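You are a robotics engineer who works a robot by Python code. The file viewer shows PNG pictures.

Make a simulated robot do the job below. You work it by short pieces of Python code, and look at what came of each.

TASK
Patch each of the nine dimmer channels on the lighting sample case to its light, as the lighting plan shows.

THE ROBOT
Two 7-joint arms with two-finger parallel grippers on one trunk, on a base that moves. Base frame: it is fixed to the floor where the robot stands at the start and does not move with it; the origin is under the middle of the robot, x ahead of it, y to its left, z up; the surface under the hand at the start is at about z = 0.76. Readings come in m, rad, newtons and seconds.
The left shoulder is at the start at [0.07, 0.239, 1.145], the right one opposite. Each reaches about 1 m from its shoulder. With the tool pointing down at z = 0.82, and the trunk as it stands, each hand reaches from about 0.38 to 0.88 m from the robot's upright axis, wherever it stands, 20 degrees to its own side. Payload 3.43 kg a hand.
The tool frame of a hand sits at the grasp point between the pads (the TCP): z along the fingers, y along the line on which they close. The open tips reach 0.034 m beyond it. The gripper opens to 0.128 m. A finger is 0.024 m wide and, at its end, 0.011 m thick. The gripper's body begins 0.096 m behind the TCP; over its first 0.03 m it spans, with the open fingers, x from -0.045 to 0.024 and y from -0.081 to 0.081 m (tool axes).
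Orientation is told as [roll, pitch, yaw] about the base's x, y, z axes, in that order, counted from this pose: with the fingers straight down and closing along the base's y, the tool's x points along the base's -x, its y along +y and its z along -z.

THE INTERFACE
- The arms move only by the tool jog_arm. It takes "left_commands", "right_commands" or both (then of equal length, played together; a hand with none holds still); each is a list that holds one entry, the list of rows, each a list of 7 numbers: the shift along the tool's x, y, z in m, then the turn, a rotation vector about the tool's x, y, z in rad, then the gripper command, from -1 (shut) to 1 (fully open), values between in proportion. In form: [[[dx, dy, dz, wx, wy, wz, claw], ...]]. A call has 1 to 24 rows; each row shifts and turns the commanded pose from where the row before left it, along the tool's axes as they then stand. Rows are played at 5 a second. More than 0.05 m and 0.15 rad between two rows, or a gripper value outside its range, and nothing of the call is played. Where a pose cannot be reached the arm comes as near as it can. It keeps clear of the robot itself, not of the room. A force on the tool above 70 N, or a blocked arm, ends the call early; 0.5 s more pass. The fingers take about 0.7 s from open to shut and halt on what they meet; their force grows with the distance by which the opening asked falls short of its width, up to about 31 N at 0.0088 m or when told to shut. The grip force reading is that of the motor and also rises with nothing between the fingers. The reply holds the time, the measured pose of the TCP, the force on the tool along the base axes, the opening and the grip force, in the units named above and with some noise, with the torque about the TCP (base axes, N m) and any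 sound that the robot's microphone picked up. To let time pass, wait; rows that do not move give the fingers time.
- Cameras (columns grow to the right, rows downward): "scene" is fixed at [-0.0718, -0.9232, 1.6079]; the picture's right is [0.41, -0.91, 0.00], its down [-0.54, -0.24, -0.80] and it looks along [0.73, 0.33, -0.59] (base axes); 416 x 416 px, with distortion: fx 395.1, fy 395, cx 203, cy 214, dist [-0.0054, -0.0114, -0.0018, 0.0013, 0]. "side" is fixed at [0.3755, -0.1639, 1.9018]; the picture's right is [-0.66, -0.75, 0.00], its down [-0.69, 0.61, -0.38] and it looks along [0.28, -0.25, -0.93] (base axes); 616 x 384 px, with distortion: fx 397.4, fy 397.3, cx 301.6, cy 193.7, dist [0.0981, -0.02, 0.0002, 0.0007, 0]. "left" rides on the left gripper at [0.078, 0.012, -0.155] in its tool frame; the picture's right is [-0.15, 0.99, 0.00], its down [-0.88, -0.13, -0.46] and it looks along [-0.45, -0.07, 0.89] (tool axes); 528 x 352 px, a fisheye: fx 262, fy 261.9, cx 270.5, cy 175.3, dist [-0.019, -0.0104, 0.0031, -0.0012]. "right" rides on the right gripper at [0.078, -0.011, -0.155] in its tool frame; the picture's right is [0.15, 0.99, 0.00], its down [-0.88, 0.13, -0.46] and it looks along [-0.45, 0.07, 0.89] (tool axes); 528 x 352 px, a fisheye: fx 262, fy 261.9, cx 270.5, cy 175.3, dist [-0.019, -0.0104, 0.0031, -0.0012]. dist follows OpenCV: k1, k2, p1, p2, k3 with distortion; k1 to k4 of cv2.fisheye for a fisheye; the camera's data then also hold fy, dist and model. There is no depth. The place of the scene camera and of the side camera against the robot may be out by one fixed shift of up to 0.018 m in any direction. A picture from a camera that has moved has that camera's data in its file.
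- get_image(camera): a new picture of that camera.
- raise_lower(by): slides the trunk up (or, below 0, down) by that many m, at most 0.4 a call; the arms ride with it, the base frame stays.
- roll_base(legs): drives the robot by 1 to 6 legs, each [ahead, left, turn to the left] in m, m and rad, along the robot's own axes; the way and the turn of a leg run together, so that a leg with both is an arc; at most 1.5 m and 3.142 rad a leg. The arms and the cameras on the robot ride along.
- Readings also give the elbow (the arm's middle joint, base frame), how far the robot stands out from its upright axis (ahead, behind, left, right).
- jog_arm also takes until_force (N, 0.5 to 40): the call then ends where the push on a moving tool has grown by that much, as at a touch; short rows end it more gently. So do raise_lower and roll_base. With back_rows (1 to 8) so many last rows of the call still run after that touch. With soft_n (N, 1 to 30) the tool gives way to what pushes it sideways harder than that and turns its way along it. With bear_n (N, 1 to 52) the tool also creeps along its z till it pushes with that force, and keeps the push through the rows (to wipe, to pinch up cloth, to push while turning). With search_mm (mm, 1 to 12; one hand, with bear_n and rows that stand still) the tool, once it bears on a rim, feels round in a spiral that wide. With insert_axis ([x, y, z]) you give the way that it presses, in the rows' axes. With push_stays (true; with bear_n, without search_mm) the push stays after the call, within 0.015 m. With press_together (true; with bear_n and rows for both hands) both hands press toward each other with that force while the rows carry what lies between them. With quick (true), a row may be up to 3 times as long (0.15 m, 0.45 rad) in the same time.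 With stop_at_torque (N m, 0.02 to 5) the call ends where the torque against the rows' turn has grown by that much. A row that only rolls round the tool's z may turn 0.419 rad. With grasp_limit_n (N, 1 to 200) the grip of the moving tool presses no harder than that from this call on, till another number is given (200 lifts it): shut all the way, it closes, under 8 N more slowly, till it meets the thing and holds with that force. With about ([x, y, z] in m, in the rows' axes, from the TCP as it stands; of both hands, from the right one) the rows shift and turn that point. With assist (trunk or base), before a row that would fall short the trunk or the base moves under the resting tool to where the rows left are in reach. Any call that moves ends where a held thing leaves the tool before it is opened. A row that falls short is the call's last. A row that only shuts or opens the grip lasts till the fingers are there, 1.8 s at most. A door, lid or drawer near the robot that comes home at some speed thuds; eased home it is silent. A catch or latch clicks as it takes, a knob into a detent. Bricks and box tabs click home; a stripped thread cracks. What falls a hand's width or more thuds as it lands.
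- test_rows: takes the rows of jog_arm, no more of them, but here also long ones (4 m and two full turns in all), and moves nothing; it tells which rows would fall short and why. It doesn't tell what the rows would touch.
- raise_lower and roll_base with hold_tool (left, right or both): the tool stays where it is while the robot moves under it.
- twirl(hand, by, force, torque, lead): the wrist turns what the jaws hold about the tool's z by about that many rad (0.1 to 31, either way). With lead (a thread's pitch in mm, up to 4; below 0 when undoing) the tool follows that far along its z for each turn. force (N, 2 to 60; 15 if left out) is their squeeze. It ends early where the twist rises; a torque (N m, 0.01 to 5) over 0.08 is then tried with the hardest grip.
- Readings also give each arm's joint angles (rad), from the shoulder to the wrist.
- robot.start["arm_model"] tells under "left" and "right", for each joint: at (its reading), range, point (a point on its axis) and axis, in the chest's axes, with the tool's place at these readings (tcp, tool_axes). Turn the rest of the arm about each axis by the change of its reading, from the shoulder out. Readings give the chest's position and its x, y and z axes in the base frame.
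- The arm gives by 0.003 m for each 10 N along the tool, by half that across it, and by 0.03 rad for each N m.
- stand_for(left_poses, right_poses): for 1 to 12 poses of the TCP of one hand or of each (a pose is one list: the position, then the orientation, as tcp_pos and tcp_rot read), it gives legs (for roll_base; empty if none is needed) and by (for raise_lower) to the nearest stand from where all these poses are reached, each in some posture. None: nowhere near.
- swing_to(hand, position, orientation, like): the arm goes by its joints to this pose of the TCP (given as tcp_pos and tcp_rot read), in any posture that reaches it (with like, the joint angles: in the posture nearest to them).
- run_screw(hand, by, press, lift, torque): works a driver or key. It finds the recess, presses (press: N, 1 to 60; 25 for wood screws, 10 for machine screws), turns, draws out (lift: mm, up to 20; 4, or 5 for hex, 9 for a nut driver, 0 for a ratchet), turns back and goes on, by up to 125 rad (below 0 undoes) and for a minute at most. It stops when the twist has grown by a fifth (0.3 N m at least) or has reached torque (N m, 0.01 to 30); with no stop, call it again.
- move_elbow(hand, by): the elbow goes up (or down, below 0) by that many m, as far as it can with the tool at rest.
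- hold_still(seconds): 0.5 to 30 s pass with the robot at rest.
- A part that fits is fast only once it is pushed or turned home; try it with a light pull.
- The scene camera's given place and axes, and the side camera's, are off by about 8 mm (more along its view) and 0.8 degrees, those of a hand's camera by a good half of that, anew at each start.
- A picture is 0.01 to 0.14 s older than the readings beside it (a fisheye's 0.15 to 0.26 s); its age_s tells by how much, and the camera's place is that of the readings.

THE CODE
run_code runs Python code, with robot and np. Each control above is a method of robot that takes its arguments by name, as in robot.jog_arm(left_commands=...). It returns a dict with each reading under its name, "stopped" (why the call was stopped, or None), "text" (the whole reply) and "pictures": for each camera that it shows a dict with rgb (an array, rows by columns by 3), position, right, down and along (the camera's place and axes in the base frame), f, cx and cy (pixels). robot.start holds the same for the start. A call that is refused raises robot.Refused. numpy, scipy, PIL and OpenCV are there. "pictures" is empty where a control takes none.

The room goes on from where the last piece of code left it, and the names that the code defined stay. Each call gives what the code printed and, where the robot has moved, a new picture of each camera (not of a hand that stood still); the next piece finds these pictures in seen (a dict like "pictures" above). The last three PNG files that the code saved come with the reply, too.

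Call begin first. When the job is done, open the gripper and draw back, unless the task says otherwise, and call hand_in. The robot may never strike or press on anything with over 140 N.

Request:
begin()

```text
The code runs in /workdir/runs/start0.
time: 0.0
left_tcp_pos: [0.6801, -0.0447, 1.2308]
left_tcp_rot: [0.001, 0.002, 0.001]
left_contact_force: [-0.3, 0.2, 0.2]
left_wrist_torque: [-0.02, 0.01, -0.01]
left_gripper_width: 0.1278
left_grip_force: 0.1
left_joint angles: [1.995, -0.086, -1.363, 0.702, -1.41, 1.993, -2.274]
left_elbow: [0.4515, 0.1715, 1.3235]
right_tcp_pos: [0.3691, -0.4768, 1.2087]
right_tcp_rot: [0.003, 0.0, 0.001]
right_contact_force: [0.2, 0.7, 0.4]
right_wrist_torque: [0.02, 0.0, -0.01]
right_gripper_width: 0.128
right_grip_force: 0.0
right_joint angles: [0.178, 2.114, 0.257, 1.969, -0.897, 1.728, -2.665]
right_elbow: [0.0618, -0.6019, 1.3733]
trunk travel left (down, up): [-0.625, 0.315]
robot x, y, heading: [-0.0033, 0.0033, -0.002]
stands out: [0.738, 0.299, 0.302, 0.692]
chest position: [0.0031, -0.0017, 1.1433]
chest axes: [[1.0, 0.0, -0.0033], [0.0, 1.0, 0.0021], [0.0033, -0.0021, 1.0]]
at 0 s; pictures: scene, right, left, side
```

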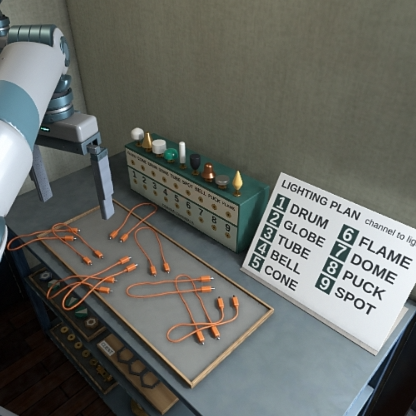

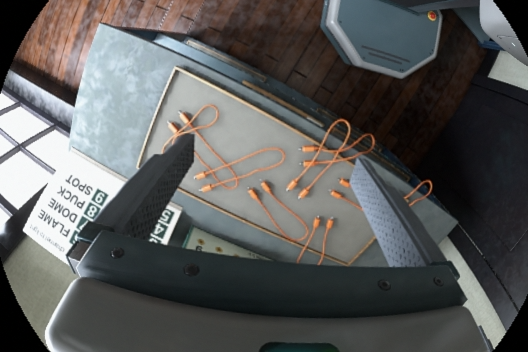

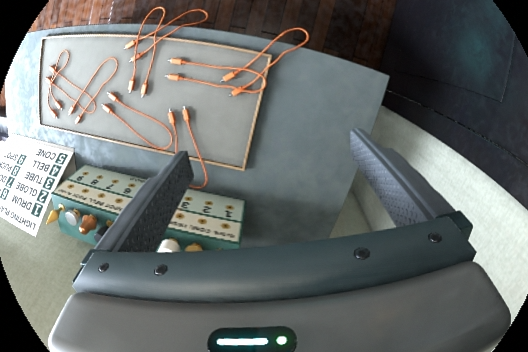

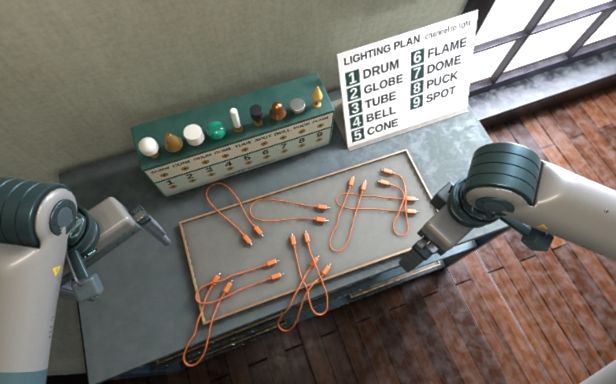

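```python
import cv2, json
from PIL import Image
print(robot.start.keys())
print(robot.start['arm_model'])
for k,p in robot.start['pictures'].items():
    print(k,{a:b for a,b in p.items() if a!='rgb'})
def save(p,name,crop=None,s=2):
    im=p['rgb'] if isinstance(p,dict) else p
    if crop: im=im[crop[1]:crop[3],crop[0]:crop[2]]
    im=cv2.resize(im,None,fx=s,fy=s,interpolation=cv2.INTER_CUBIC)
    Image.fromarray(im).save(name)
P0=robot.start['pictures']
save(P0['side'],'a.png',(120,60,460,380),4)
save(P0['scene'],'b.png',(0,100,300,400),4)
save(P0['left'],'c.png',(0,0,330,270),4)
```

```text
dict_keys(['stopped', 'text', 'time', 'left_tcp_pos', 'left_tcp_rot', 'left_contact_force', 'left_wrist_torque', 'left_gripper_width', 'left_grip_force', 'left_joint angles', 'left_elbow', 'right_tcp_pos', 'right_tcp_rot', 'right_contact_force', 'right_wrist_torque', 'right_gripper_width', 'right_grip_force', 'right_joint angles', 'right_elbow', 'trunk travel left (down, up)', 'robot x, y, heading', 'stands out', 'chest position', 'chest axes', 'pictures', 'arm_model'])
{'left': {'at': [1.99439, -0.08622, -1.36363, 0.7018, -1.40953, 1.99247, -2.27451], 'range': [[-1.15192, 2.96706], [-0.40143, 2.56563], [-2.56563, 2.56563], [0.03491, 2.51327], [-2.86234, 2.86234], [-2.00713, 2.00713], [-3.00197, 3.00197]], 'point': [[0.0662, 0.1657, 0.0002], [0.0662, 0.2419, 0.0001], [0.1827, 0.2309, 0.0531], [0.4494, 0.1735, 0.1819], [0.5359, 0.1212, 0.2314], [0.6705, -0.0377, 0.3264], [0.6708, -0.0378, 0.2714]], 'axis': [[0.0, -1.0, 0.0021], [-0.414, 0.002, 0.9103], [-0.9069, 0.0853, -0.4126], [0.389, -0.2069, -0.8977], [-0.5881, 0.6943, -0.4148], [0.7624, 0.6471, 0.0023], [-0.0056, 0.0031, 1.0]], 'slides': [False, False, False, False, False, False, False], 'tcp': [0.6718, -0.0384, 0.0904], 'tool_axes':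 [[-1.0, -0.0001, -0.0056], [-0.0001, 1.0, -0.0031], [0.0056, -0.0031, -1.0]]}, 'right': {'at': [0.17733, 2.11342, 0.25726, 1.96908, -0.89675, 1.72753, -2.66512], 'range': [[-1.15192, 2.96706], [-0.40143, 2.56563], [-2.56563, 2.56563], [0.03491, 2.51327], [-2.86234, 2.86234], [-2.00713, 2.00713], [-3.00197, 3.00197]], 'point': [[0.0662, -0.1608, 0.0009], [0.0662, -0.237, 0.0011], [0.0543, -0.3469, 0.0666], [0.0562, -0.5991, 0.2321], [0.1594, -0.5743, 0.2696], [0.3601, -0.4705, 0.3061], [0.3604, -0.4706, 0.2511]], 'axis': [[0.0, -1.0, 0.0021], [-0.9837, -0.0004, -0.1796], [-0.0927, -0.8553, 0.5098], [-0.399, 0.501, 0.768], [0.8768, 0.4536, 0.1597], [-0.4587, 0.8886, -0.0052], [0.0056, -0.003, -1.0]], 'slides': [False, False, False, False, False, False, False], 'tcp': [0.3614, -0.4712, 0.0701], 'tool_axes': [[-1.0, -0.0001, -0.0056], [-0.0001, 1.0, -0.003], [0.0056, -0.003, -1.0]]}}
scene {'position': array([-0.0718, -0.9232,  1.6079]), 'right': array([ 0.4109, -0.9117,  0.    ]), 'down': array([-0.5424, -0.2444, -0.8038]), 'along': array([ 0.7328,  0.3303, -0.5949]), 'f': 395.1, 'cx': 203.0, 'cy': 214.0, 'fy': 395.0, 'dist': array([-0.0054, -0.0114, -0.0018,  0.0013,  0.    ]), 'model': 'radial', 'age_s': 0.031}
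right {'position': array([ 0.2928, -0.4893,  1.3647]), 'right': array([-0.1457,  0.9893,  0.0015]), 'down': array([0.8814, 0.1291, 0.4543]), 'along': array([ 0.4492,  0.0676, -0.8908]), 'f': 262.0, 'cx': 270.5, 'cy': 175.3, 'fy': 261.9, 'dist': array([-0.019 , -0.0104,  0.0031, -0.0012]), 'model': 'fisheye', 'age_s': 0.206}
left {'position': array([ 0.6046, -0.0316,  1.3851]), 'right': array([1.461e-01, 9.892e-01, 3.000e-04]), 'down': array([ 0.8809, -0.1303,  0.455 ]), 'along': array([ 0.4501, -0.0661, -0.8906]), 'f': 262.0, 'cx': 270.5, 'cy': 175.3, 'fy': 261.9, 'dist': array([-0.019 , -0.0104,  0.0031, -0.0012]), 'model': 'fisheye', 'age_s': 0.207}
side {'position': array([ 0.3755, -0.1639,  1.9018]), 'right': array([-0.6618, -0.7497,  0.    ]), 'down': array([-0.6944,  0.6129, -0.3769]), 'along': array([ 0.2826, -0.2494, -0.9262]), 'f': 397.4, 'cx': 301.6, 'cy': 193.7, 'fy': 397.3, 'dist': array([ 0.0981, -0.02  ,  0.0002,  0.0007,  0.    ]), 'model': 'radial', 'age_s': 0.043}
at 0 s; pictures: a.png, b.png, c.png
```

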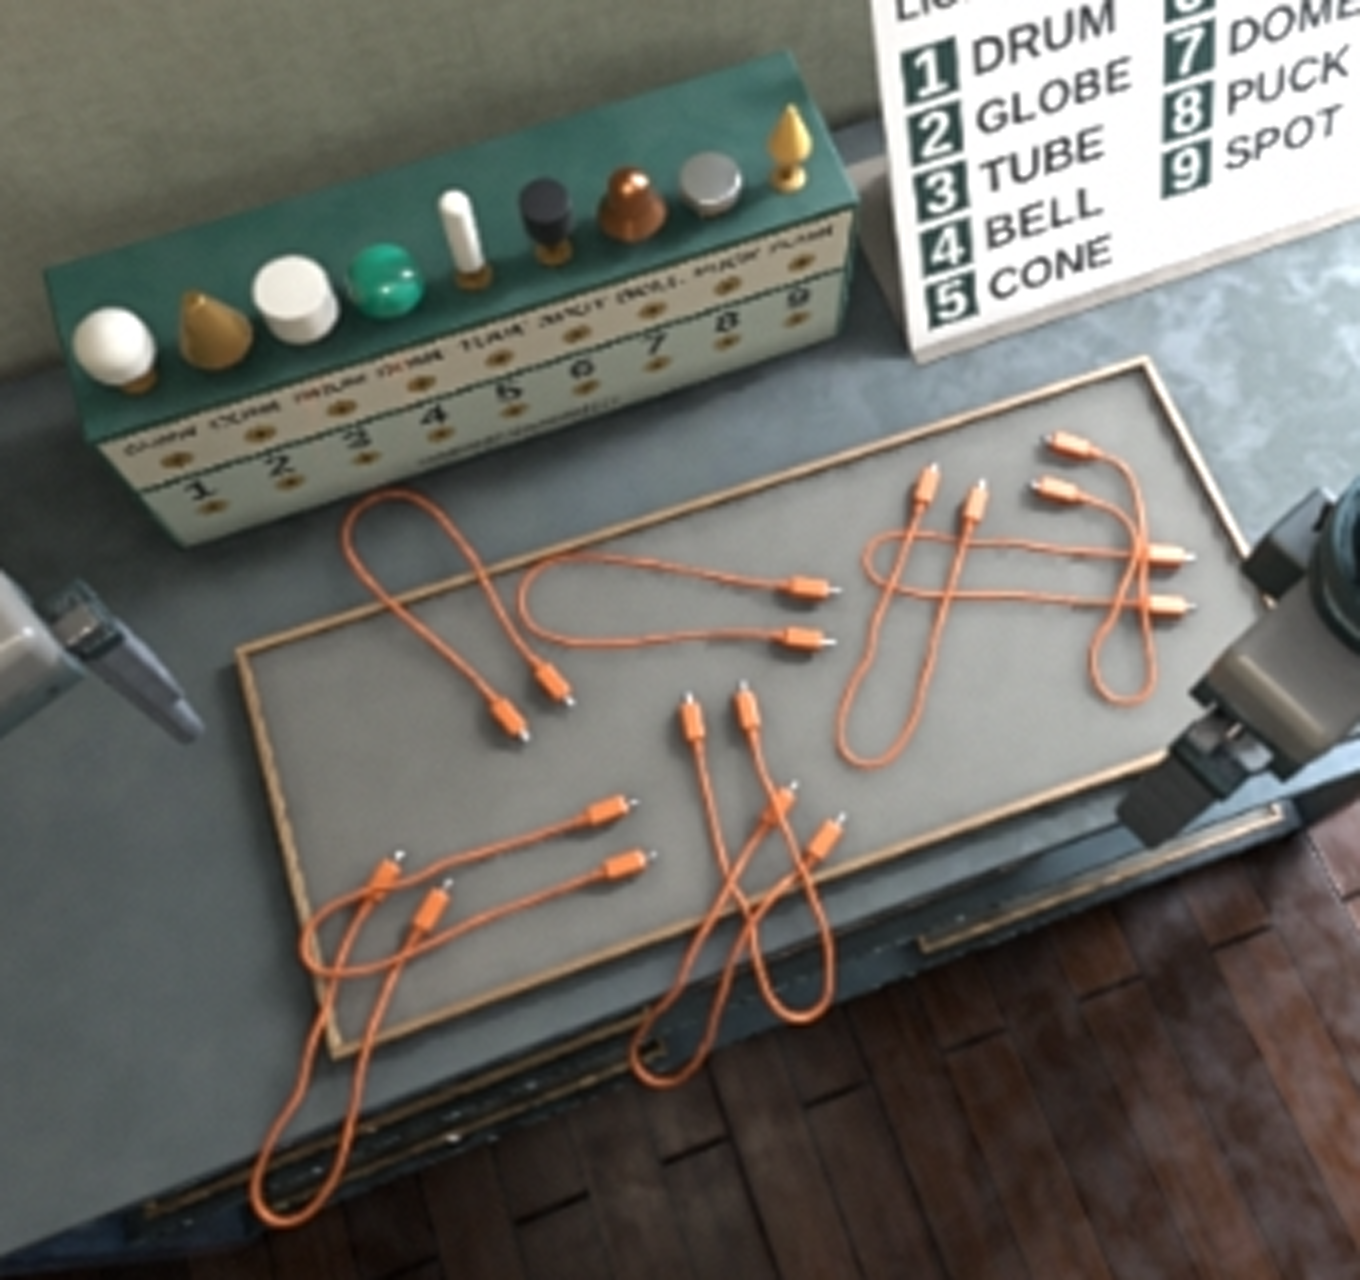

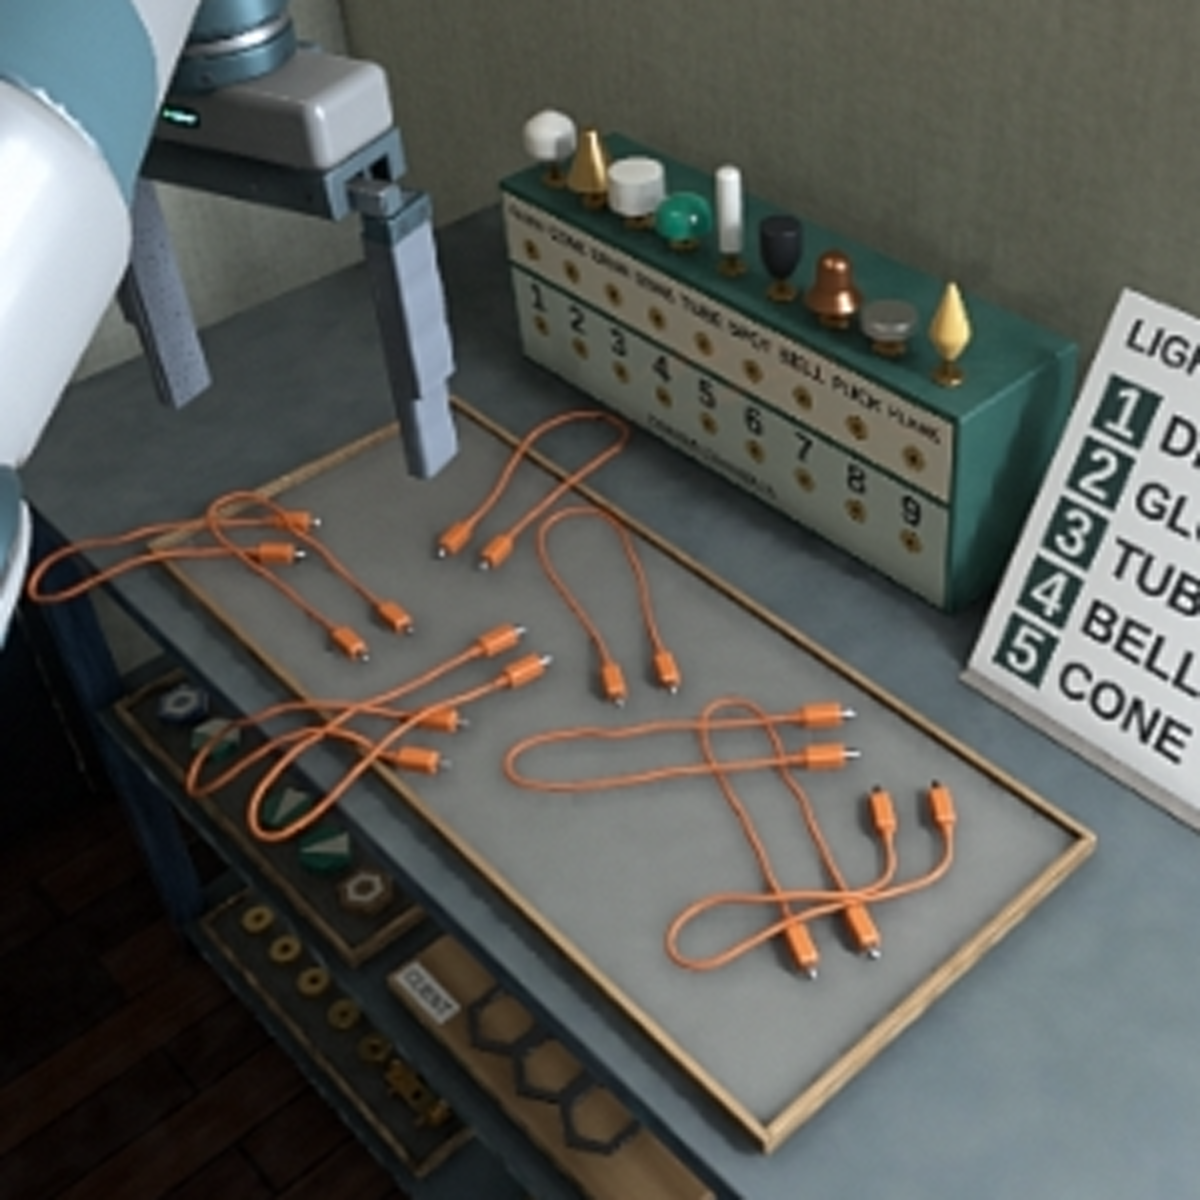

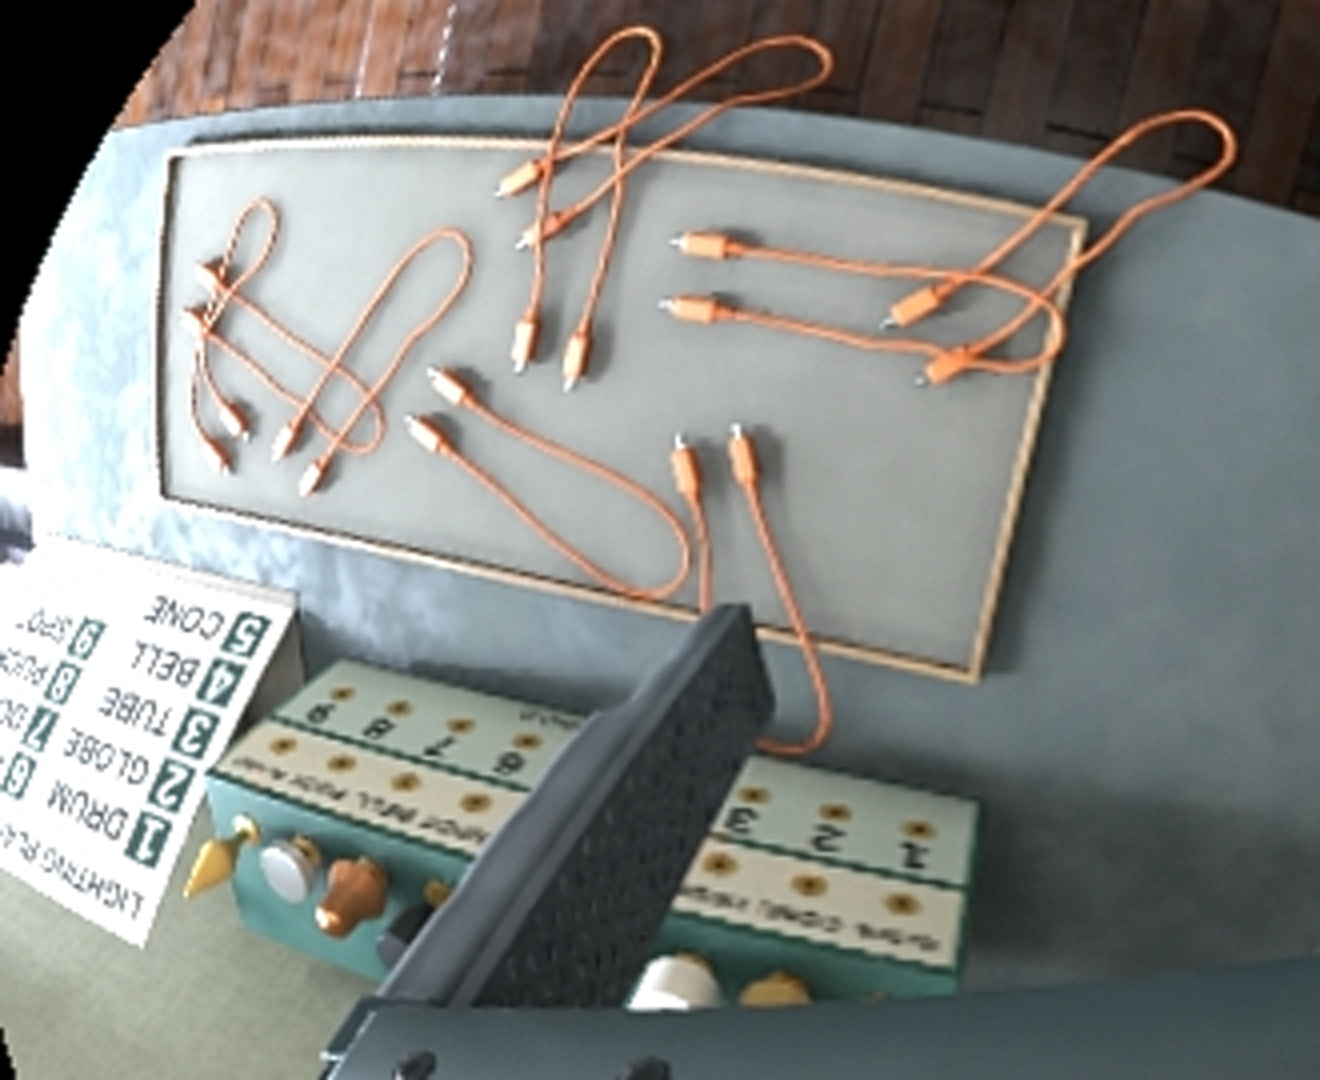

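```python
from scipy.spatial.transform import Rotation as Rot
from scipy.optimize import least_squares
import time
def Kmat(p): return np.array([[p['f'],0,p['cx']],[0,p.get('fy',p['f']),p['cy']],[0,0,1.]])
def Rcam(p):
    R=np.array([p['right'],p['down'],p['along']],float).T
    U,_,V=np.linalg.svd(R); return U@V
def ray(p,uv):
    uv=np.array(uv,float).reshape(-1,1,2)
    if p['model']=='fisheye': n=cv2.fisheye.undistortPoints(uv,Kmat(p),np.array(p['dist'],float))
    else: n=cv2.undistortPoints(uv,Kmat(p),np.array(p['dist'],float))
    n=n.reshape(-1,2); d=np.c_[n,np.ones(len(n))]@Rcam(p).T
    d/=np.linalg.norm(d,axis=1)[:,None]
    return d[0] if len(d)==1 else d
def proj(p,X):
    X=np.array(X,float); one=X.ndim==1; X=X.reshape(-1,3)
    c=(X-p['position'])@Rcam(p)
    if p['model']=='fisheye':
        r=np.hypot(c[:,0],c[:,1]); th=np.arctan2(r,c[:,2]); k=p['dist']
        td=th*(1+k[0]*th**2+k[1]*th**4+k[2]*th**6+k[3]*th**8)
        uv=np.c_[p['f']*td*c[:,0]/np.maximum(r,1e-9)+p['cx'],p['fy']*td*c[:,1]/np.maximum(r,1e-9)+p['cy']]
    else:
        uv=cv2.projectPoints(c.reshape(-1,1,3),np.zeros(3),np.zeros(3),Kmat(p),np.array(p['dist'],float))[0].reshape(-1,2)
    return uv[0] if one else uv
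def onz(p,uv,z):
    d=ray(p,uv); return p['position']+d*(z-p['position'][2])/d[2]
def tri(obs):
    A=np.zeros((3,3));b=np.zeros(3)
    for p,uv in obs:
        d=ray(p,uv);M=np.eye(3)-np.outer(d,d);A+=M;b+=M@p['position']
    X=np.linalg.solve(A,b)
    return X,[np.round(np.linalg.norm(proj(p,X)-uv),1) for p,uv in obs]
np.set_printoptions(precision=4,suppress=True,linewidth=160)
def S(x,y): return (P0['side'],np.array([120+(x+.5)/4-.5,60+(y+.5)/4-.5]))
def C(x,y): return (P0['scene'],np.array([(x+.5)/4-.5,100+(y+.5)/4-.5]))
def L(x,y): return (P0['left'],np.array([(x+.5)/4-.5,(y+.5)/4-.5]))
for n,o in dict(ch1=[S(212,507),C(541,325),L(918,830)],ch9=[S(797,318),C(910,541),L(342,693)],
  up1=[S(177,459),C(531,249),L(902,903)],up9=[S(801,262),C(913,458),L(284,745)],
  trayFL=[S(240,652),C(455,400),L(977,680)],trayFR=[S(1143,358),C(1093,840),L(162,497)],trayNL=[S(338,1055),C(152,547),L(1085,220)],trayNR=[C(767,1145),L(170,152)],
  topFL=[S(88,438),C(501,186)],topFR=[S(857,203),C(957,418),L(207,772)],topBR=[S(790,50),C(1078,345)],botFR=[S(838,338),C(947,610),L(345,658)],
  plug=[S(552,683),C(497,551),L(684,470)],plug2=[S(608,810),C(395,617),L(692,310)],flametip=[S(791,103),C(953,283),L(185,897)]).items():
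    print(n,*tri(o))
```

```text
ch1 [ 0.9556 -0.1869  0.8434] [np.float64(1.6), np.float64(0.4), np.float64(1.3)]
ch9 [ 0.8012 -0.607   0.8367] [np.float64(0.8), np.float64(2.0), np.float64(2.3)]
up1 [ 0.9551 -0.1866  0.9218] [np.float64(2.1), np.float64(0.4), np.float64(2.0)]
up9 [ 0.8017 -0.6068  0.9147] [np.float64(1.1), np.float64(2.1), np.float64(2.7)]
trayFL [ 0.8776 -0.138   0.7948] [np.float64(0.6), np.float64(0.4), np.float64(0.5)]
trayFR [ 0.6154 -0.8067  0.7873] [np.float64(1.1), np.float64(4.0), np.float64(3.0)]
trayNL [ 0.6086 -0.0284  0.7869] [np.float64(0.7), np.float64(0.8), np.float64(1.5)]
trayNR [ 0.3465 -0.701   0.7794] [np.float64(2.6), np.float64(1.8)]
topFL [ 0.9775 -0.15    0.9686] [np.float64(2.0), np.float64(1.4)]
topFR [ 0.7892 -0.6426  0.9669] [np.float64(1.6), np.float64(2.7), np.float64(3.1)]
topBR [ 0.9093 -0.6939  0.9781] [np.float64(0.7), np.float64(0.7)]
botFR [ 0.7903 -0.6417  0.7854] [np.float64(1.4), np.float64(2.9), np.float64(2.2)]
plug [ 0.7112 -0.2915  0.7943] [np.float64(0.3), np.float64(0.1), np.float64(0.3)]
plug2 [ 0.6151 -0.2629  0.7919] [np.float64(0.4), np.float64(0.2), np.float64(0.7)]
flametip [ 0.8341 -0.6202  1.0477] [np.float64(1.7), np.float64(2.2), np.float64(3.4)]
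at 0 s; pictures: none, as the robot has not moved
```

```python
R0=np.diag([-1.,1,-1])
def rpy2R(r): return Rot.from_euler('xyz',r).as_matrix()@R0
def R2rpy(R): return Rot.from_matrix(R@R0).as_euler('xyz')
YAW=np.radians(-20.2)
RW=Rot.from_euler('z',YAW).as_matrix()
def W(x,y=None,z=None):  # table frame -> base
    return RW@(np.array(x,float) if y is None else np.array([x,y,z],float))
def toW(X): return np.array(X,float)@RW
def ori(yaw_deg,tilt_deg,roll_deg=0):
    # yaw in table frame; tilt: fingers lean forward from straight down
    return RW@Rot.from_euler('z',np.radians(yaw_deg)).as_matrix()@Rot.from_euler('x',np.radians(roll_deg)).as_matrix()@Rot.from_euler('y',-np.radians(tilt_deg)).as_matrix()@R0
print(ori(0,30)[:,2])
def pose6(pw,R): return [*map(float,W(pw)),*map(float,R2rpy(R))]
for h in ['left','right']:
    ps=[pose6([0.92,y,z],ori(0,35)) for y in (0.154,-0.293) for z in (0.86,0.94)]
    r=robot.stand_for(**{h+'_poses':ps}); print(h,r['text'])
r=robot.stand_for(left_poses=[pose6([0.92,y,0.86],ori(0,35)) for y in (0.154,-0.293)],right_poses=[pose6([0.92,y,0.86],ori(0,35)) for y in (0.154,-0.293)]); print(r['text'])
for n,uv in dict(e1=(100,37),e2=(330,57),e3=(388,76)).items(): print(n,toW(onz(P0['left'],uv,0.778)))
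for n,uv in dict(e1=(160,350),e2=(380,270)).items(): print(n,toW(onz(P0['side'],uv,0.778)))
for uv in [(322,30),(355,66),(410,77),(440,50)]: print(toW(onz(P0['right'],uv,0.25)))
```

```text
[ 0.4692 -0.1726 -0.866 ]
left legs: [[0.15, -0.225, 0.0], [0.0, 0.0, -0.524]]
by: 0.0
right legs: [[0.15, 0.0, 0.0]]
by: 0.0
legs: [[0.225, -0.075, 0.0], [0.0, 0.0, -0.524]]
by: -0.1
e1 [ 0.577  -0.2739  0.778 ]
e2 [0.5566 0.3138 0.778 ]
e3 [0.5571 0.4676 0.778 ]
e1 [0.5621 0.3081 0.778 ]
e2 [ 0.5395 -0.3113  0.778 ]
[ 0.2482 -0.2203  0.25  ]
[ 0.3053 -0.0179  0.25  ]
[0.1861 0.2377 0.25  ]
[-0.0384  0.3065  0.25  ]
at 0 s; pictures: scene, side
```

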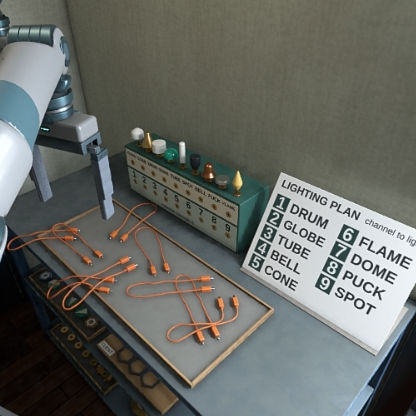

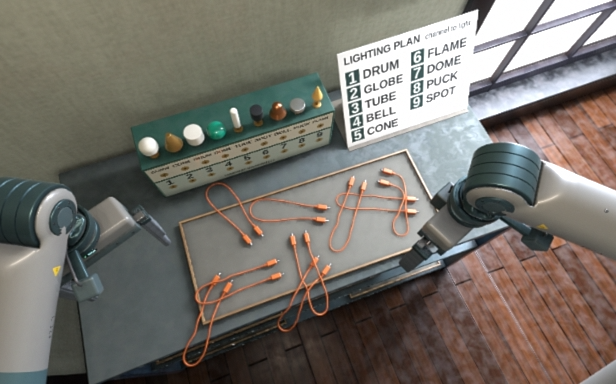

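```python
ST={}
def upd(r):
    for k,v in r.items():
        if k not in('pictures',): ST[k]=v
    return r
r=upd(robot.roll_base(legs=[[0,0,float(YAW+0.002)],[0.16,-0.09,0]]))
print(r['text']); print(r['pictures'].keys())
print(toW([*r['robot x, y, heading'][:2],0]))
```

```text
time: 3.1
left_tcp_pos: [0.7454, -0.4142, 1.2298]
left_tcp_rot: [0.005, 0.003, -0.35]
left_contact_force: [0.5, -0.4, -0.5]
left_wrist_torque: [0.02, -0.04, -0.03]
left_gripper_width: 0.1278
left_grip_force: 0.0
left_joint angles: [1.995, -0.091, -1.365, 0.695, -1.41, 1.995, -2.278]
left_elbow: [0.6043, -0.1349, 1.326]
right_tcp_pos: [0.3057, -0.715, 1.2084]
right_tcp_rot: [0.004, 0.004, -0.351]
right_contact_force: [0.1, -1.4, 0.7]
right_wrist_torque: [0.0, 0.03, -0.04]
right_gripper_width: 0.128
right_grip_force: 0.1
right_joint angles: [0.175, 2.112, 0.257, 1.967, -0.897, 1.728, -2.667]
right_elbow: [-0.0275, -0.7253, 1.3738]
trunk travel left (down, up): [-0.625, 0.315]
robot x, y, heading: [0.125, -0.1378, -0.35]
stands out: [0.74, 0.299, 0.301, 0.693]
chest position: [0.1246, -0.1438, 1.1446]
chest axes: [[0.9396, -0.3421, -0.0044], [0.3421, 0.9396, 0.003], [0.0032, -0.0043, 1.0]]
dict_keys([])
[ 0.1649 -0.0862  0.    ]
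at 3 s; pictures: scene, right, left, side
```

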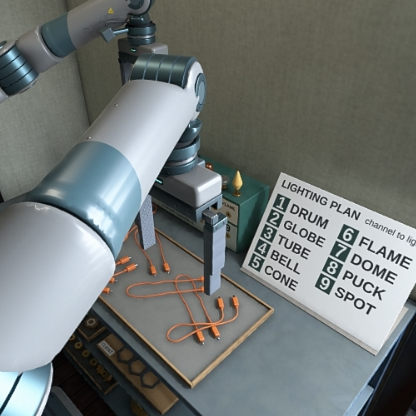

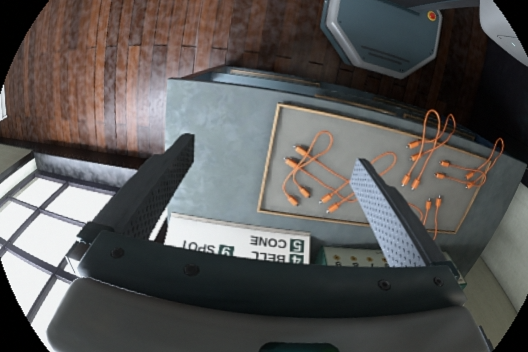

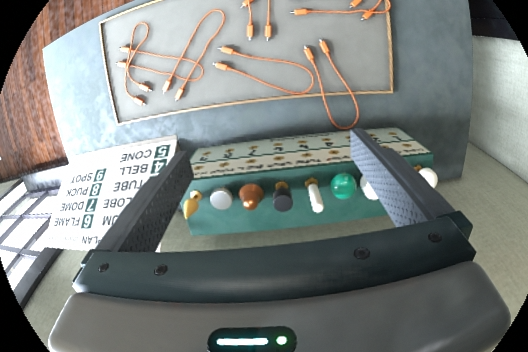

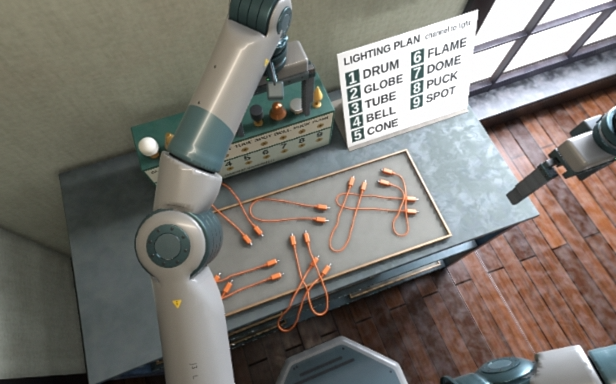

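```python
GRIP={'left':1.0,'right':1.0}
def cur(h): return np.array(ST[h+'_tcp_pos'],float),rpy2R(ST[h+'_tcp_rot'])
def curW(h): return toW(cur(h)[0])
def claw(w): return float(np.clip(w/0.128*2-1,-1,1))
def mkrows(p0,Ra,wps,g,step=0.04,astep=0.13):
    rows=[]
    for p1,Rb in wps:
        rv=Rot.from_matrix(Ra.T@Rb).as_rotvec()
        n=max(1,int(np.ceil(max(np.linalg.norm(p1-p0)/step,np.linalg.norm(rv)/astep))))
        for i in range(n):
            Ri=Ra@Rot.from_rotvec(rv*i/n).as_matrix()
            rows.append([*map(float,Ri.T@(p1-p0)/n),*map(float,rv/n),g])
        p0,Ra=p1,Rb
    return rows
def yt(R):
    Rw=RW.T@R; y=Rw[:,1]; yaw=np.arctan2(-y[0],y[1]); f=np.array([np.cos(yaw),np.sin(yaw),0]); z=Rw[:,2]
    return np.round(np.degrees([yaw,np.arctan2(z@f,-z[2]),np.arcsin(y[2])]),1)
def rep(h):
    print(h,'W',curW(h),'ytr',yt(cur(h)[1]),'F',np.round(toW(ST[h+'_contact_force']),1),'w',ST[h+'_gripper_width'],'g',ST[h+'_grip_force'],'q',np.round(ST[h+'_joint angles'],2),'el',np.round(toW(ST[h+'_elbow']),2),'stop',ST['stopped'])
KNOWN=('time','left_','right_','trunk travel','robot x','stands out','chest ')
def extra(r):
    t=[l for l in r['text'].split('\n') if not l.startswith(KNOWN)]
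    if t: print('  >>',' | '.join(t))
def jog(h,rows,**kw):
    for i in range(0,len(rows),24):
        r=upd(robot.jog_arm(**{h+'_commands':[rows[i:i+24]]},**kw)); extra(r)
        if r['stopped']: break
    return r
def test(h,wps):
    p,R=cur(h); rows=mkrows(p,R,[(W(a),b) for a,b in wps],GRIP[h],step=9,astep=9)
    return robot.test_rows(**{h+'_commands':[rows]})['text']
def go(h,pw=None,R=None,w=None,step=0.04,astep=0.13,via=(),quiet=False,**kw):
    p,Rc=cur(h)
    if w is not None: GRIP[h]=claw(w)
    wps=[(W(a),b) for a,b in via]+[(p if pw is None else W(pw),Rc if R is None else R)]
    r=jog(h,mkrows(p,Rc,wps,GRIP[h],step,astep),**kw)
    if not quiet: rep(h)
    return r
def pic(c):
    r=upd(robot.get_image(camera=c)); return r['pictures'][c]
r=robot.get_image(camera='left'); print(r['text'], r.keys())
print(test('left',[([0.78,0.10,1.1],ori(0,35)),([0.82,0.10,0.95],ori(0,35))]))
print(test('right',[([0.70,-0.35,1.1],ori(0,35)),([0.82,-0.25,0.95],ori(0,35))]))
```

```text
taken dict_keys(['stopped', 'text', 'taken', 'pictures'])
every row is in reach
every row is in reach
at 3 s; pictures: scene, side
```

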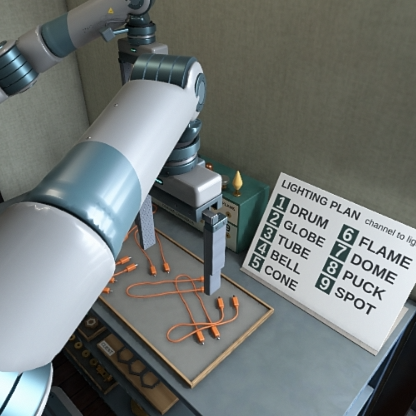

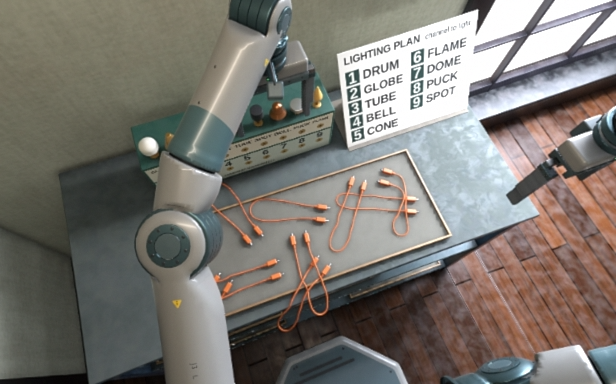

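```python
go('left',[0.84,0.10,0.93],ori(0,45),via=[([0.76,0.10,1.12],ori(0,30))])
go('right',[0.84,-0.25,0.93],ori(0,45),via=[([0.70,-0.35,1.1],ori(0,30))])
robot.hold_still(seconds=0.5)
pl=pic('left');pr=pic('right')
save(pl,'a.png',None,3);save(pr,'b.png',None,3)
for h,p in(('left',pl),('right',pr)):
    t,R=cur(h); print(R.T@(p['position']-t),(R.T@Rcam(p)).T, p.keys())
```

```text
>> left joints allow a turn about the tool's z of: [1.92, -5.411]
left W [0.8363 0.1006 0.9284] ytr [ 0.1 45.   0. ] F [ 0.6  0.7 -0.6] w 0.1278 g 0.2 q [ 1.62  0.74 -1.78  2.11 -2.43  1.3  -1.6 ] el [0.57 0.42 1.16] stop None
  >> right hand out of reach, approached as far as the arm can: row 15 (row 15: joint 1, 2 at its end (1 is at the shoulder); short by 0.019 m and 0.017 rad) | right joints allow a turn about the tool's z of: [4.189, -1.571]
right W [ 0.828  -0.2541  0.9427] ytr [-0.  43.6  0. ] F [-0.   0.3 -0.6] w 0.128 g 0.1 q [-1.14  2.56  0.92  2.13 -2.33  1.1  -1.3 ] el [ 0.58 -0.54  1.28] stop None
[ 0.0778  0.0125 -0.1538] [[-0.1484  0.9889  0.0005]
 [-0.8802 -0.1319 -0.4558]
 [-0.4507 -0.0681  0.8901]] dict_keys(['position', 'right', 'down', 'along', 'f', 'cx', 'cy', 'fy', 'dist', 'model', 'age_s', 'rgb'])
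[ 0.0781 -0.0122 -0.1533] [[ 0.1471  0.9891  0.0024]
 [-0.8797  0.1319 -0.4568]
 [-0.4522  0.0651  0.8895]] dict_keys(['position', 'right', 'down', 'along', 'f', 'cx', 'cy', 'fy', 'dist', 'model', 'age_s', 'rgb'])
at 11 s; pictures: scene, right, left, side, a.png, b.png
```

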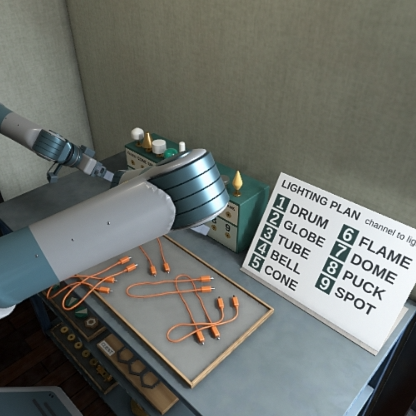

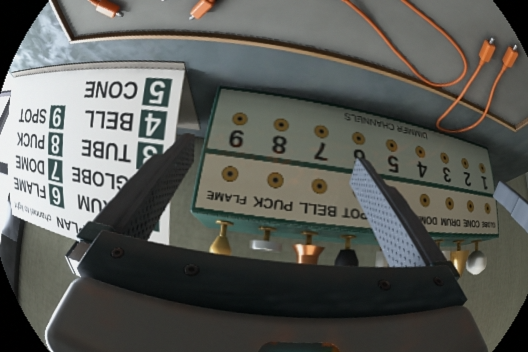

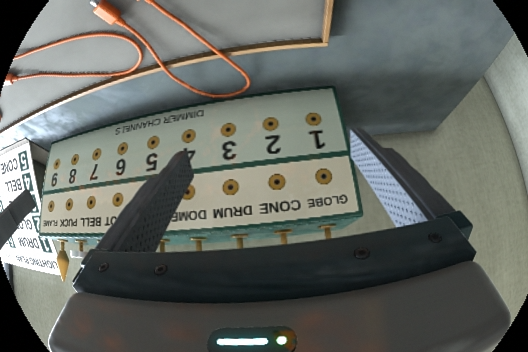

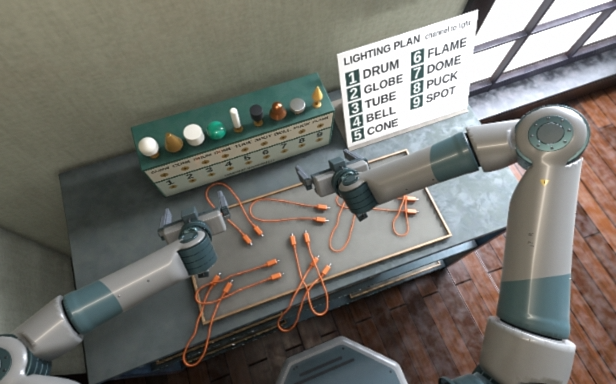

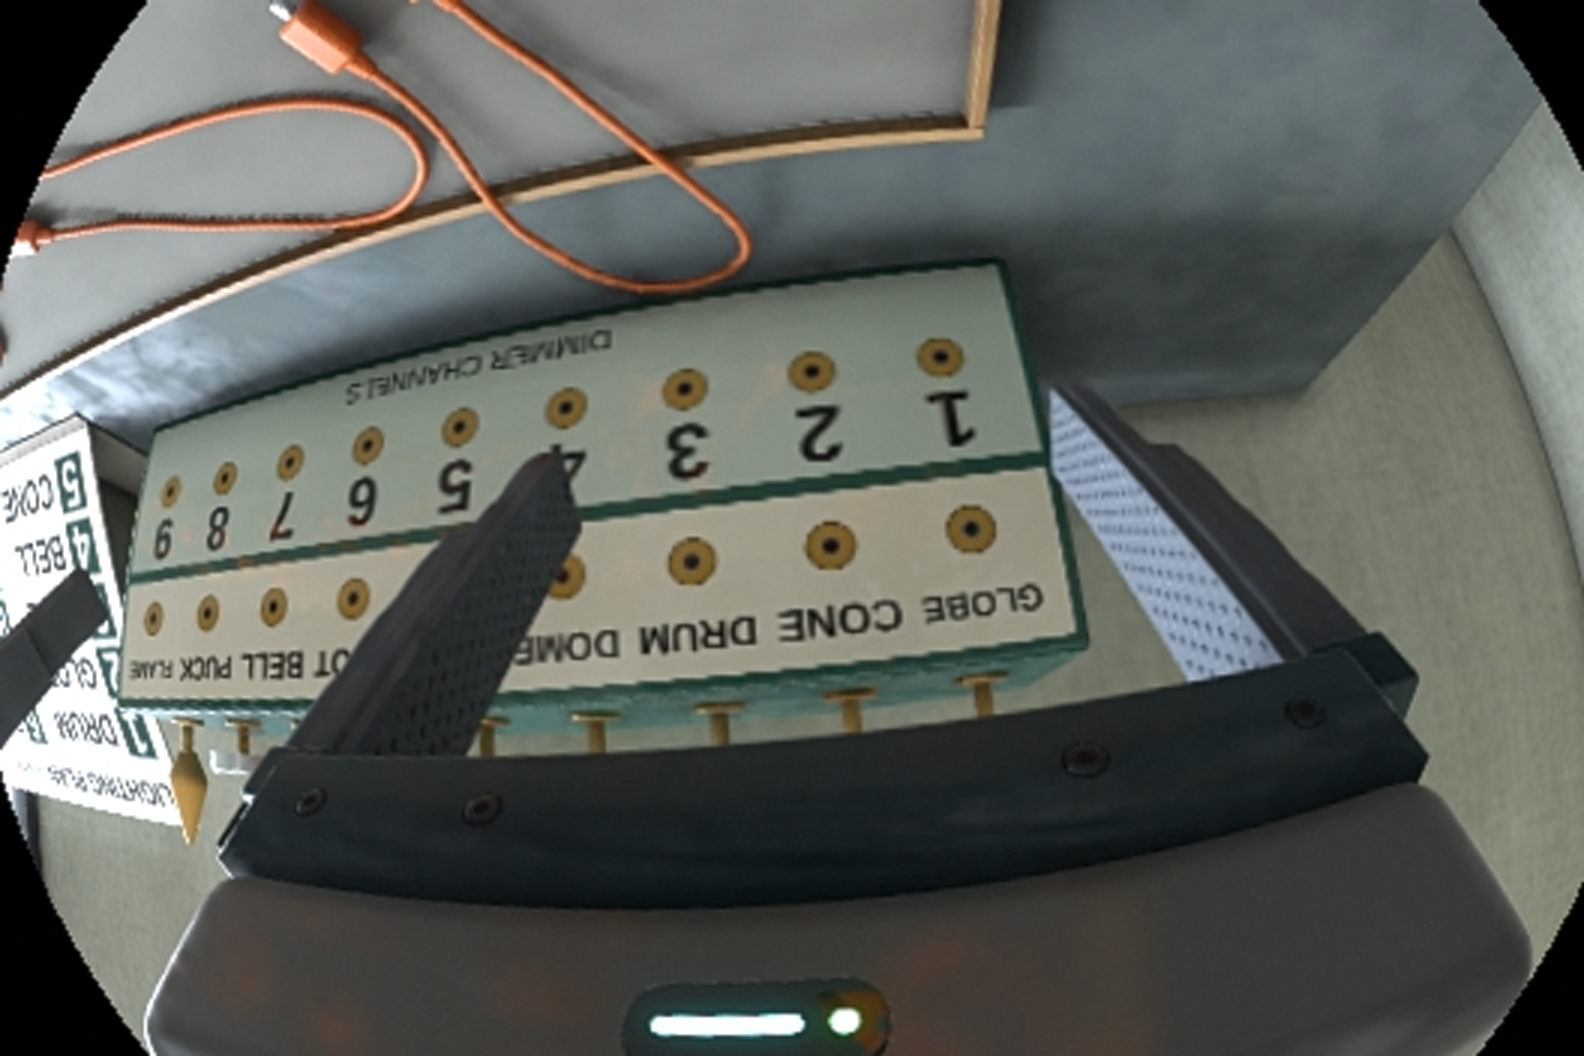

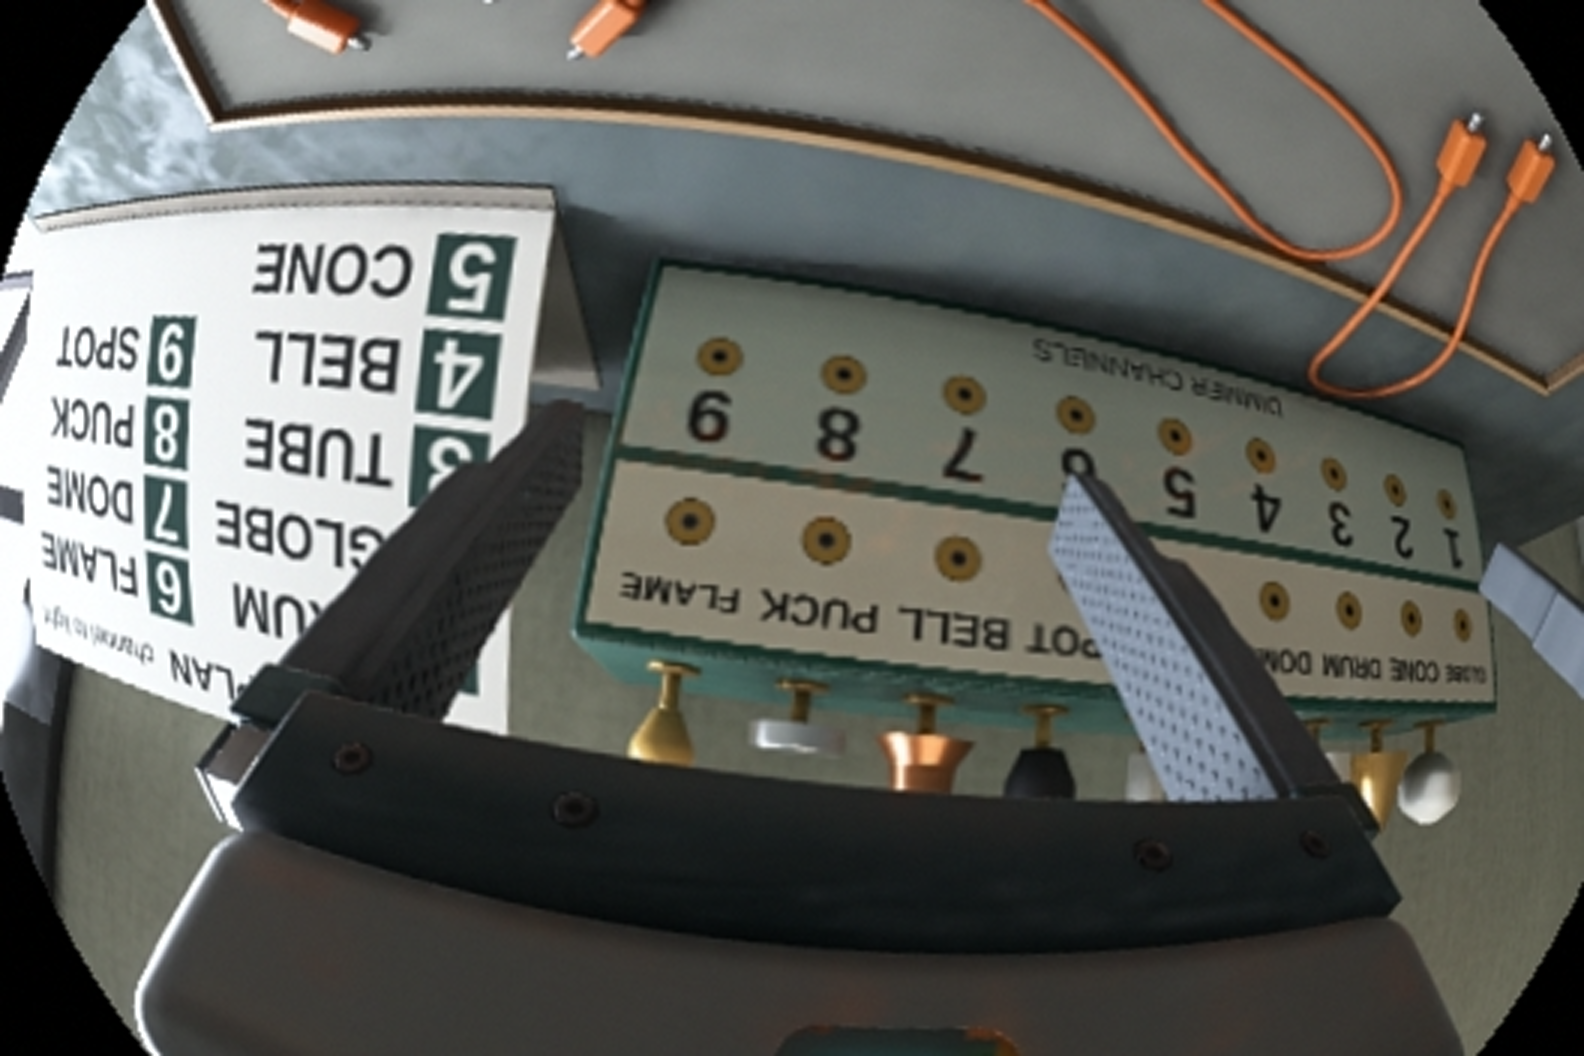

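```python
AM=robot.start['arm_model']
def chest():
    A=np.array(ST['chest axes'],float).T
    return np.array(ST['chest position'],float),A
def fk(h,q,ch=None,pts=False):
    m=AM[h]; R=np.eye(3); t=np.zeros(3); P=[]
    for i in range(7):
        a=np.array(m['axis'][i]);a=a/np.linalg.norm(a); p=np.array(m['point'][i])
        P.append(R@p+t)
        Ri=Rot.from_rotvec(a*(q[i]-m['at'][i])).as_matrix()
        t=R@(p-Ri@p)+t; R=R@Ri
    c,A=ch if ch else chest()
    pos=c+A@(R@np.array(m['tcp'])+t); Rt=A@R@np.array(m['tool_axes']).T
    if pts: return pos,Rt,np.array([c+A@x for x in P])
    return pos,Rt
for h in('left','right'):
    p,R=fk(h,ST[h+'_joint angles']); print(p-cur(h)[0],Rot.from_matrix(R.T@cur(h)[1]).as_rotvec())
LIM=np.array(AM['left']['range'])
def ik(h,pw,R,q0,wq=0.002,ch=None):
    p=W(pw); q0=np.clip(q0,LIM[:,0]+0.03,LIM[:,1]-0.03)
    def f(q):
        a,b=fk(h,q,ch); return np.r_[(a-p),0.3*Rot.from_matrix(b.T@R).as_rotvec(),wq*(q-q0)]
    s=least_squares(f,q0,bounds=(LIM[:,0]+0.02,LIM[:,1]-0.02),max_nfev=60)
    return s.x,np.linalg.norm(s.fun[:6])
rng=np.random.default_rng(0)
for i in range(25):
    q,e=ik('right',[0.80,-0.27,1.0],ori(0,35),rng.uniform(LIM[:,0],LIM[:,1]))
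    if e<0.002: print(np.round(q,2),np.round(toW(fk('right',q,pts=True)[2][3]),2), round(np.min(np.minimum(q-LIM[:,0],LIM[:,1]-q)),2))
```

```text
[-0.0023  0.0022  0.0014] [-0.0032  0.005   0.0005]
[-0.0024  0.0025  0.0014] [-0.0024  0.0029  0.0023]
[-0.93  2.55  0.86  2.12  1.19 -0.98  1.63] [ 0.54 -0.54  1.35] 0.02
[-0.98  2.51  0.94  2.12 -1.96  1.04 -1.54] [ 0.54 -0.56  1.33] 0.05
[ 1.38  0.71 -1.17  2.12 -2.16  1.72 -1.89] [ 0.57 -0.58  1.09] 0.29
[ 2.1   0.66 -2.11  2.12 -1.97  1.11 -1.57] [ 0.55 -0.57  1.31] 0.39
[ 1.1   0.55 -0.77  2.12  0.8  -1.99  1.03] [ 0.58 -0.53  0.99] 0.02
[-0.93  2.55  0.86  2.12  1.19 -0.98  1.63] [ 0.54 -0.54  1.35] 0.02
[ 1.21  0.63 -0.94  2.12  0.89 -1.87  1.13] [ 0.58 -0.56  1.03] 0.14
[ 1.1   0.55 -0.77  2.12  0.8  -1.99  1.03] [ 0.58 -0.53  0.99] 0.02
[ 1.1   0.55 -0.77  2.12  0.8  -1.99  1.03] [ 0.58 -0.53  0.99] 0.02
[ 1.1   0.55 -0.77  2.12 -2.34  1.99 -2.12] [ 0.58 -0.53  0.99] 0.02
[-1.13  2.44  1.15  2.12  1.16 -1.2   1.53] [ 0.55 -0.58  1.28] 0.02
at 11 s; pictures: none, as the robot has not moved
```

```python
go('right',[0.72,-0.33,1.2],ori(0,30))
qn=np.array(ST['right_joint angles'])
qt,e=ik('right',[0.72,-0.33,1.2],ori(0,30),np.array([2.1,0.66,-2.11,2.12,-1.97,1.11,-1.57])); print(qt,e)
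for s in np.linspace(0,1,9):
    p,R,P=fk('right',qn+(qt-qn)*s,pts=True); print(np.round(toW(p),2),np.round(toW(P[3]),2),np.round(toW(P[5]),2))
```

```text
>> right joints allow a turn about the tool's z of: [5.061, -1.047]
right W [ 0.7181 -0.3344  1.2001] ytr [ 0.5 30.1 -0.1] F [ 0.5 -0.1 -0.6] w 0.128 g 0.0 q [-0.56  2.33  1.05  2.09 -1.36  1.28 -1.99] el [ 0.41 -0.62  1.4 ] stop None
[ 2.4292  0.8471 -1.8996  2.0773 -1.413   1.4012 -1.9572] 1.749246793920107e-05
[ 0.72 -0.33  1.2 ] [ 0.41 -0.62  1.4 ] [ 0.6  -0.33  1.41]
[ 0.69 -0.47  1.23] [ 0.3  -0.68  1.39] [ 0.56 -0.45  1.43]
[ 0.65 -0.57  1.22] [ 0.23 -0.72  1.32] [ 0.51 -0.55  1.41]
[ 0.64 -0.59  1.17] [ 0.22 -0.75  1.23] [ 0.5  -0.61  1.36]
[ 0.66 -0.56  1.13] [ 0.26 -0.75  1.17] [ 0.53 -0.62  1.32]
[ 0.69 -0.48  1.12] [ 0.33 -0.74  1.14] [ 0.57 -0.57  1.3 ]
[ 0.72 -0.4   1.13] [ 0.41 -0.72  1.18] [ 0.61 -0.49  1.33]
[ 0.72 -0.34  1.16] [ 0.45 -0.68  1.26] [ 0.62 -0.4   1.36]
[ 0.72 -0.33  1.2 ] [ 0.44 -0.63  1.37] [ 0.6  -0.33  1.4 ]
at 14 s; pictures: scene, right, side
```

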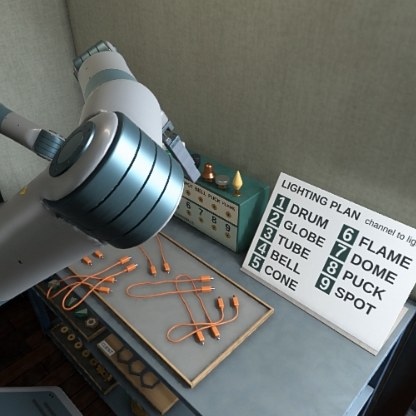

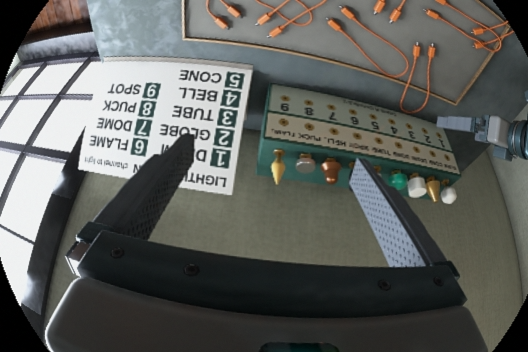

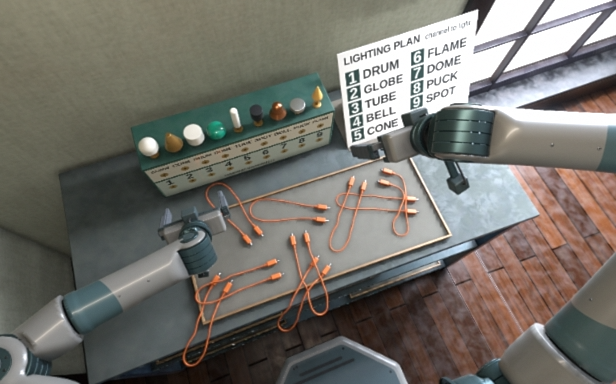

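```python
def swing(h,pw,R,like=None):
    kw={} if like is None else {'like':[float(x) for x in like]}
    r=upd(robot.swing_to(hand=h,position=[*map(float,W(pw))],orientation=[*map(float,R2rpy(R))],**kw)); extra(r); rep(h); return r
try:
    swing('right',[0.72,-0.42,1.16],ori(0,30),ik('right',[0.72,-0.42,1.16],ori(0,30),qt)[0])
except robot.Refused as e: print('refused',e)
```

```text
right W [ 0.7202 -0.4207  1.16  ] ytr [ 0.1 29.8  0. ] F [-0.   0.9 -0.8] w 0.128 g 0.1 q [ 1.45  0.96 -0.74  2.15 -1.74  1.98 -2.13] el [ 0.5  -0.66  1.16] stop None
at 23 s; pictures: scene, right, side
```

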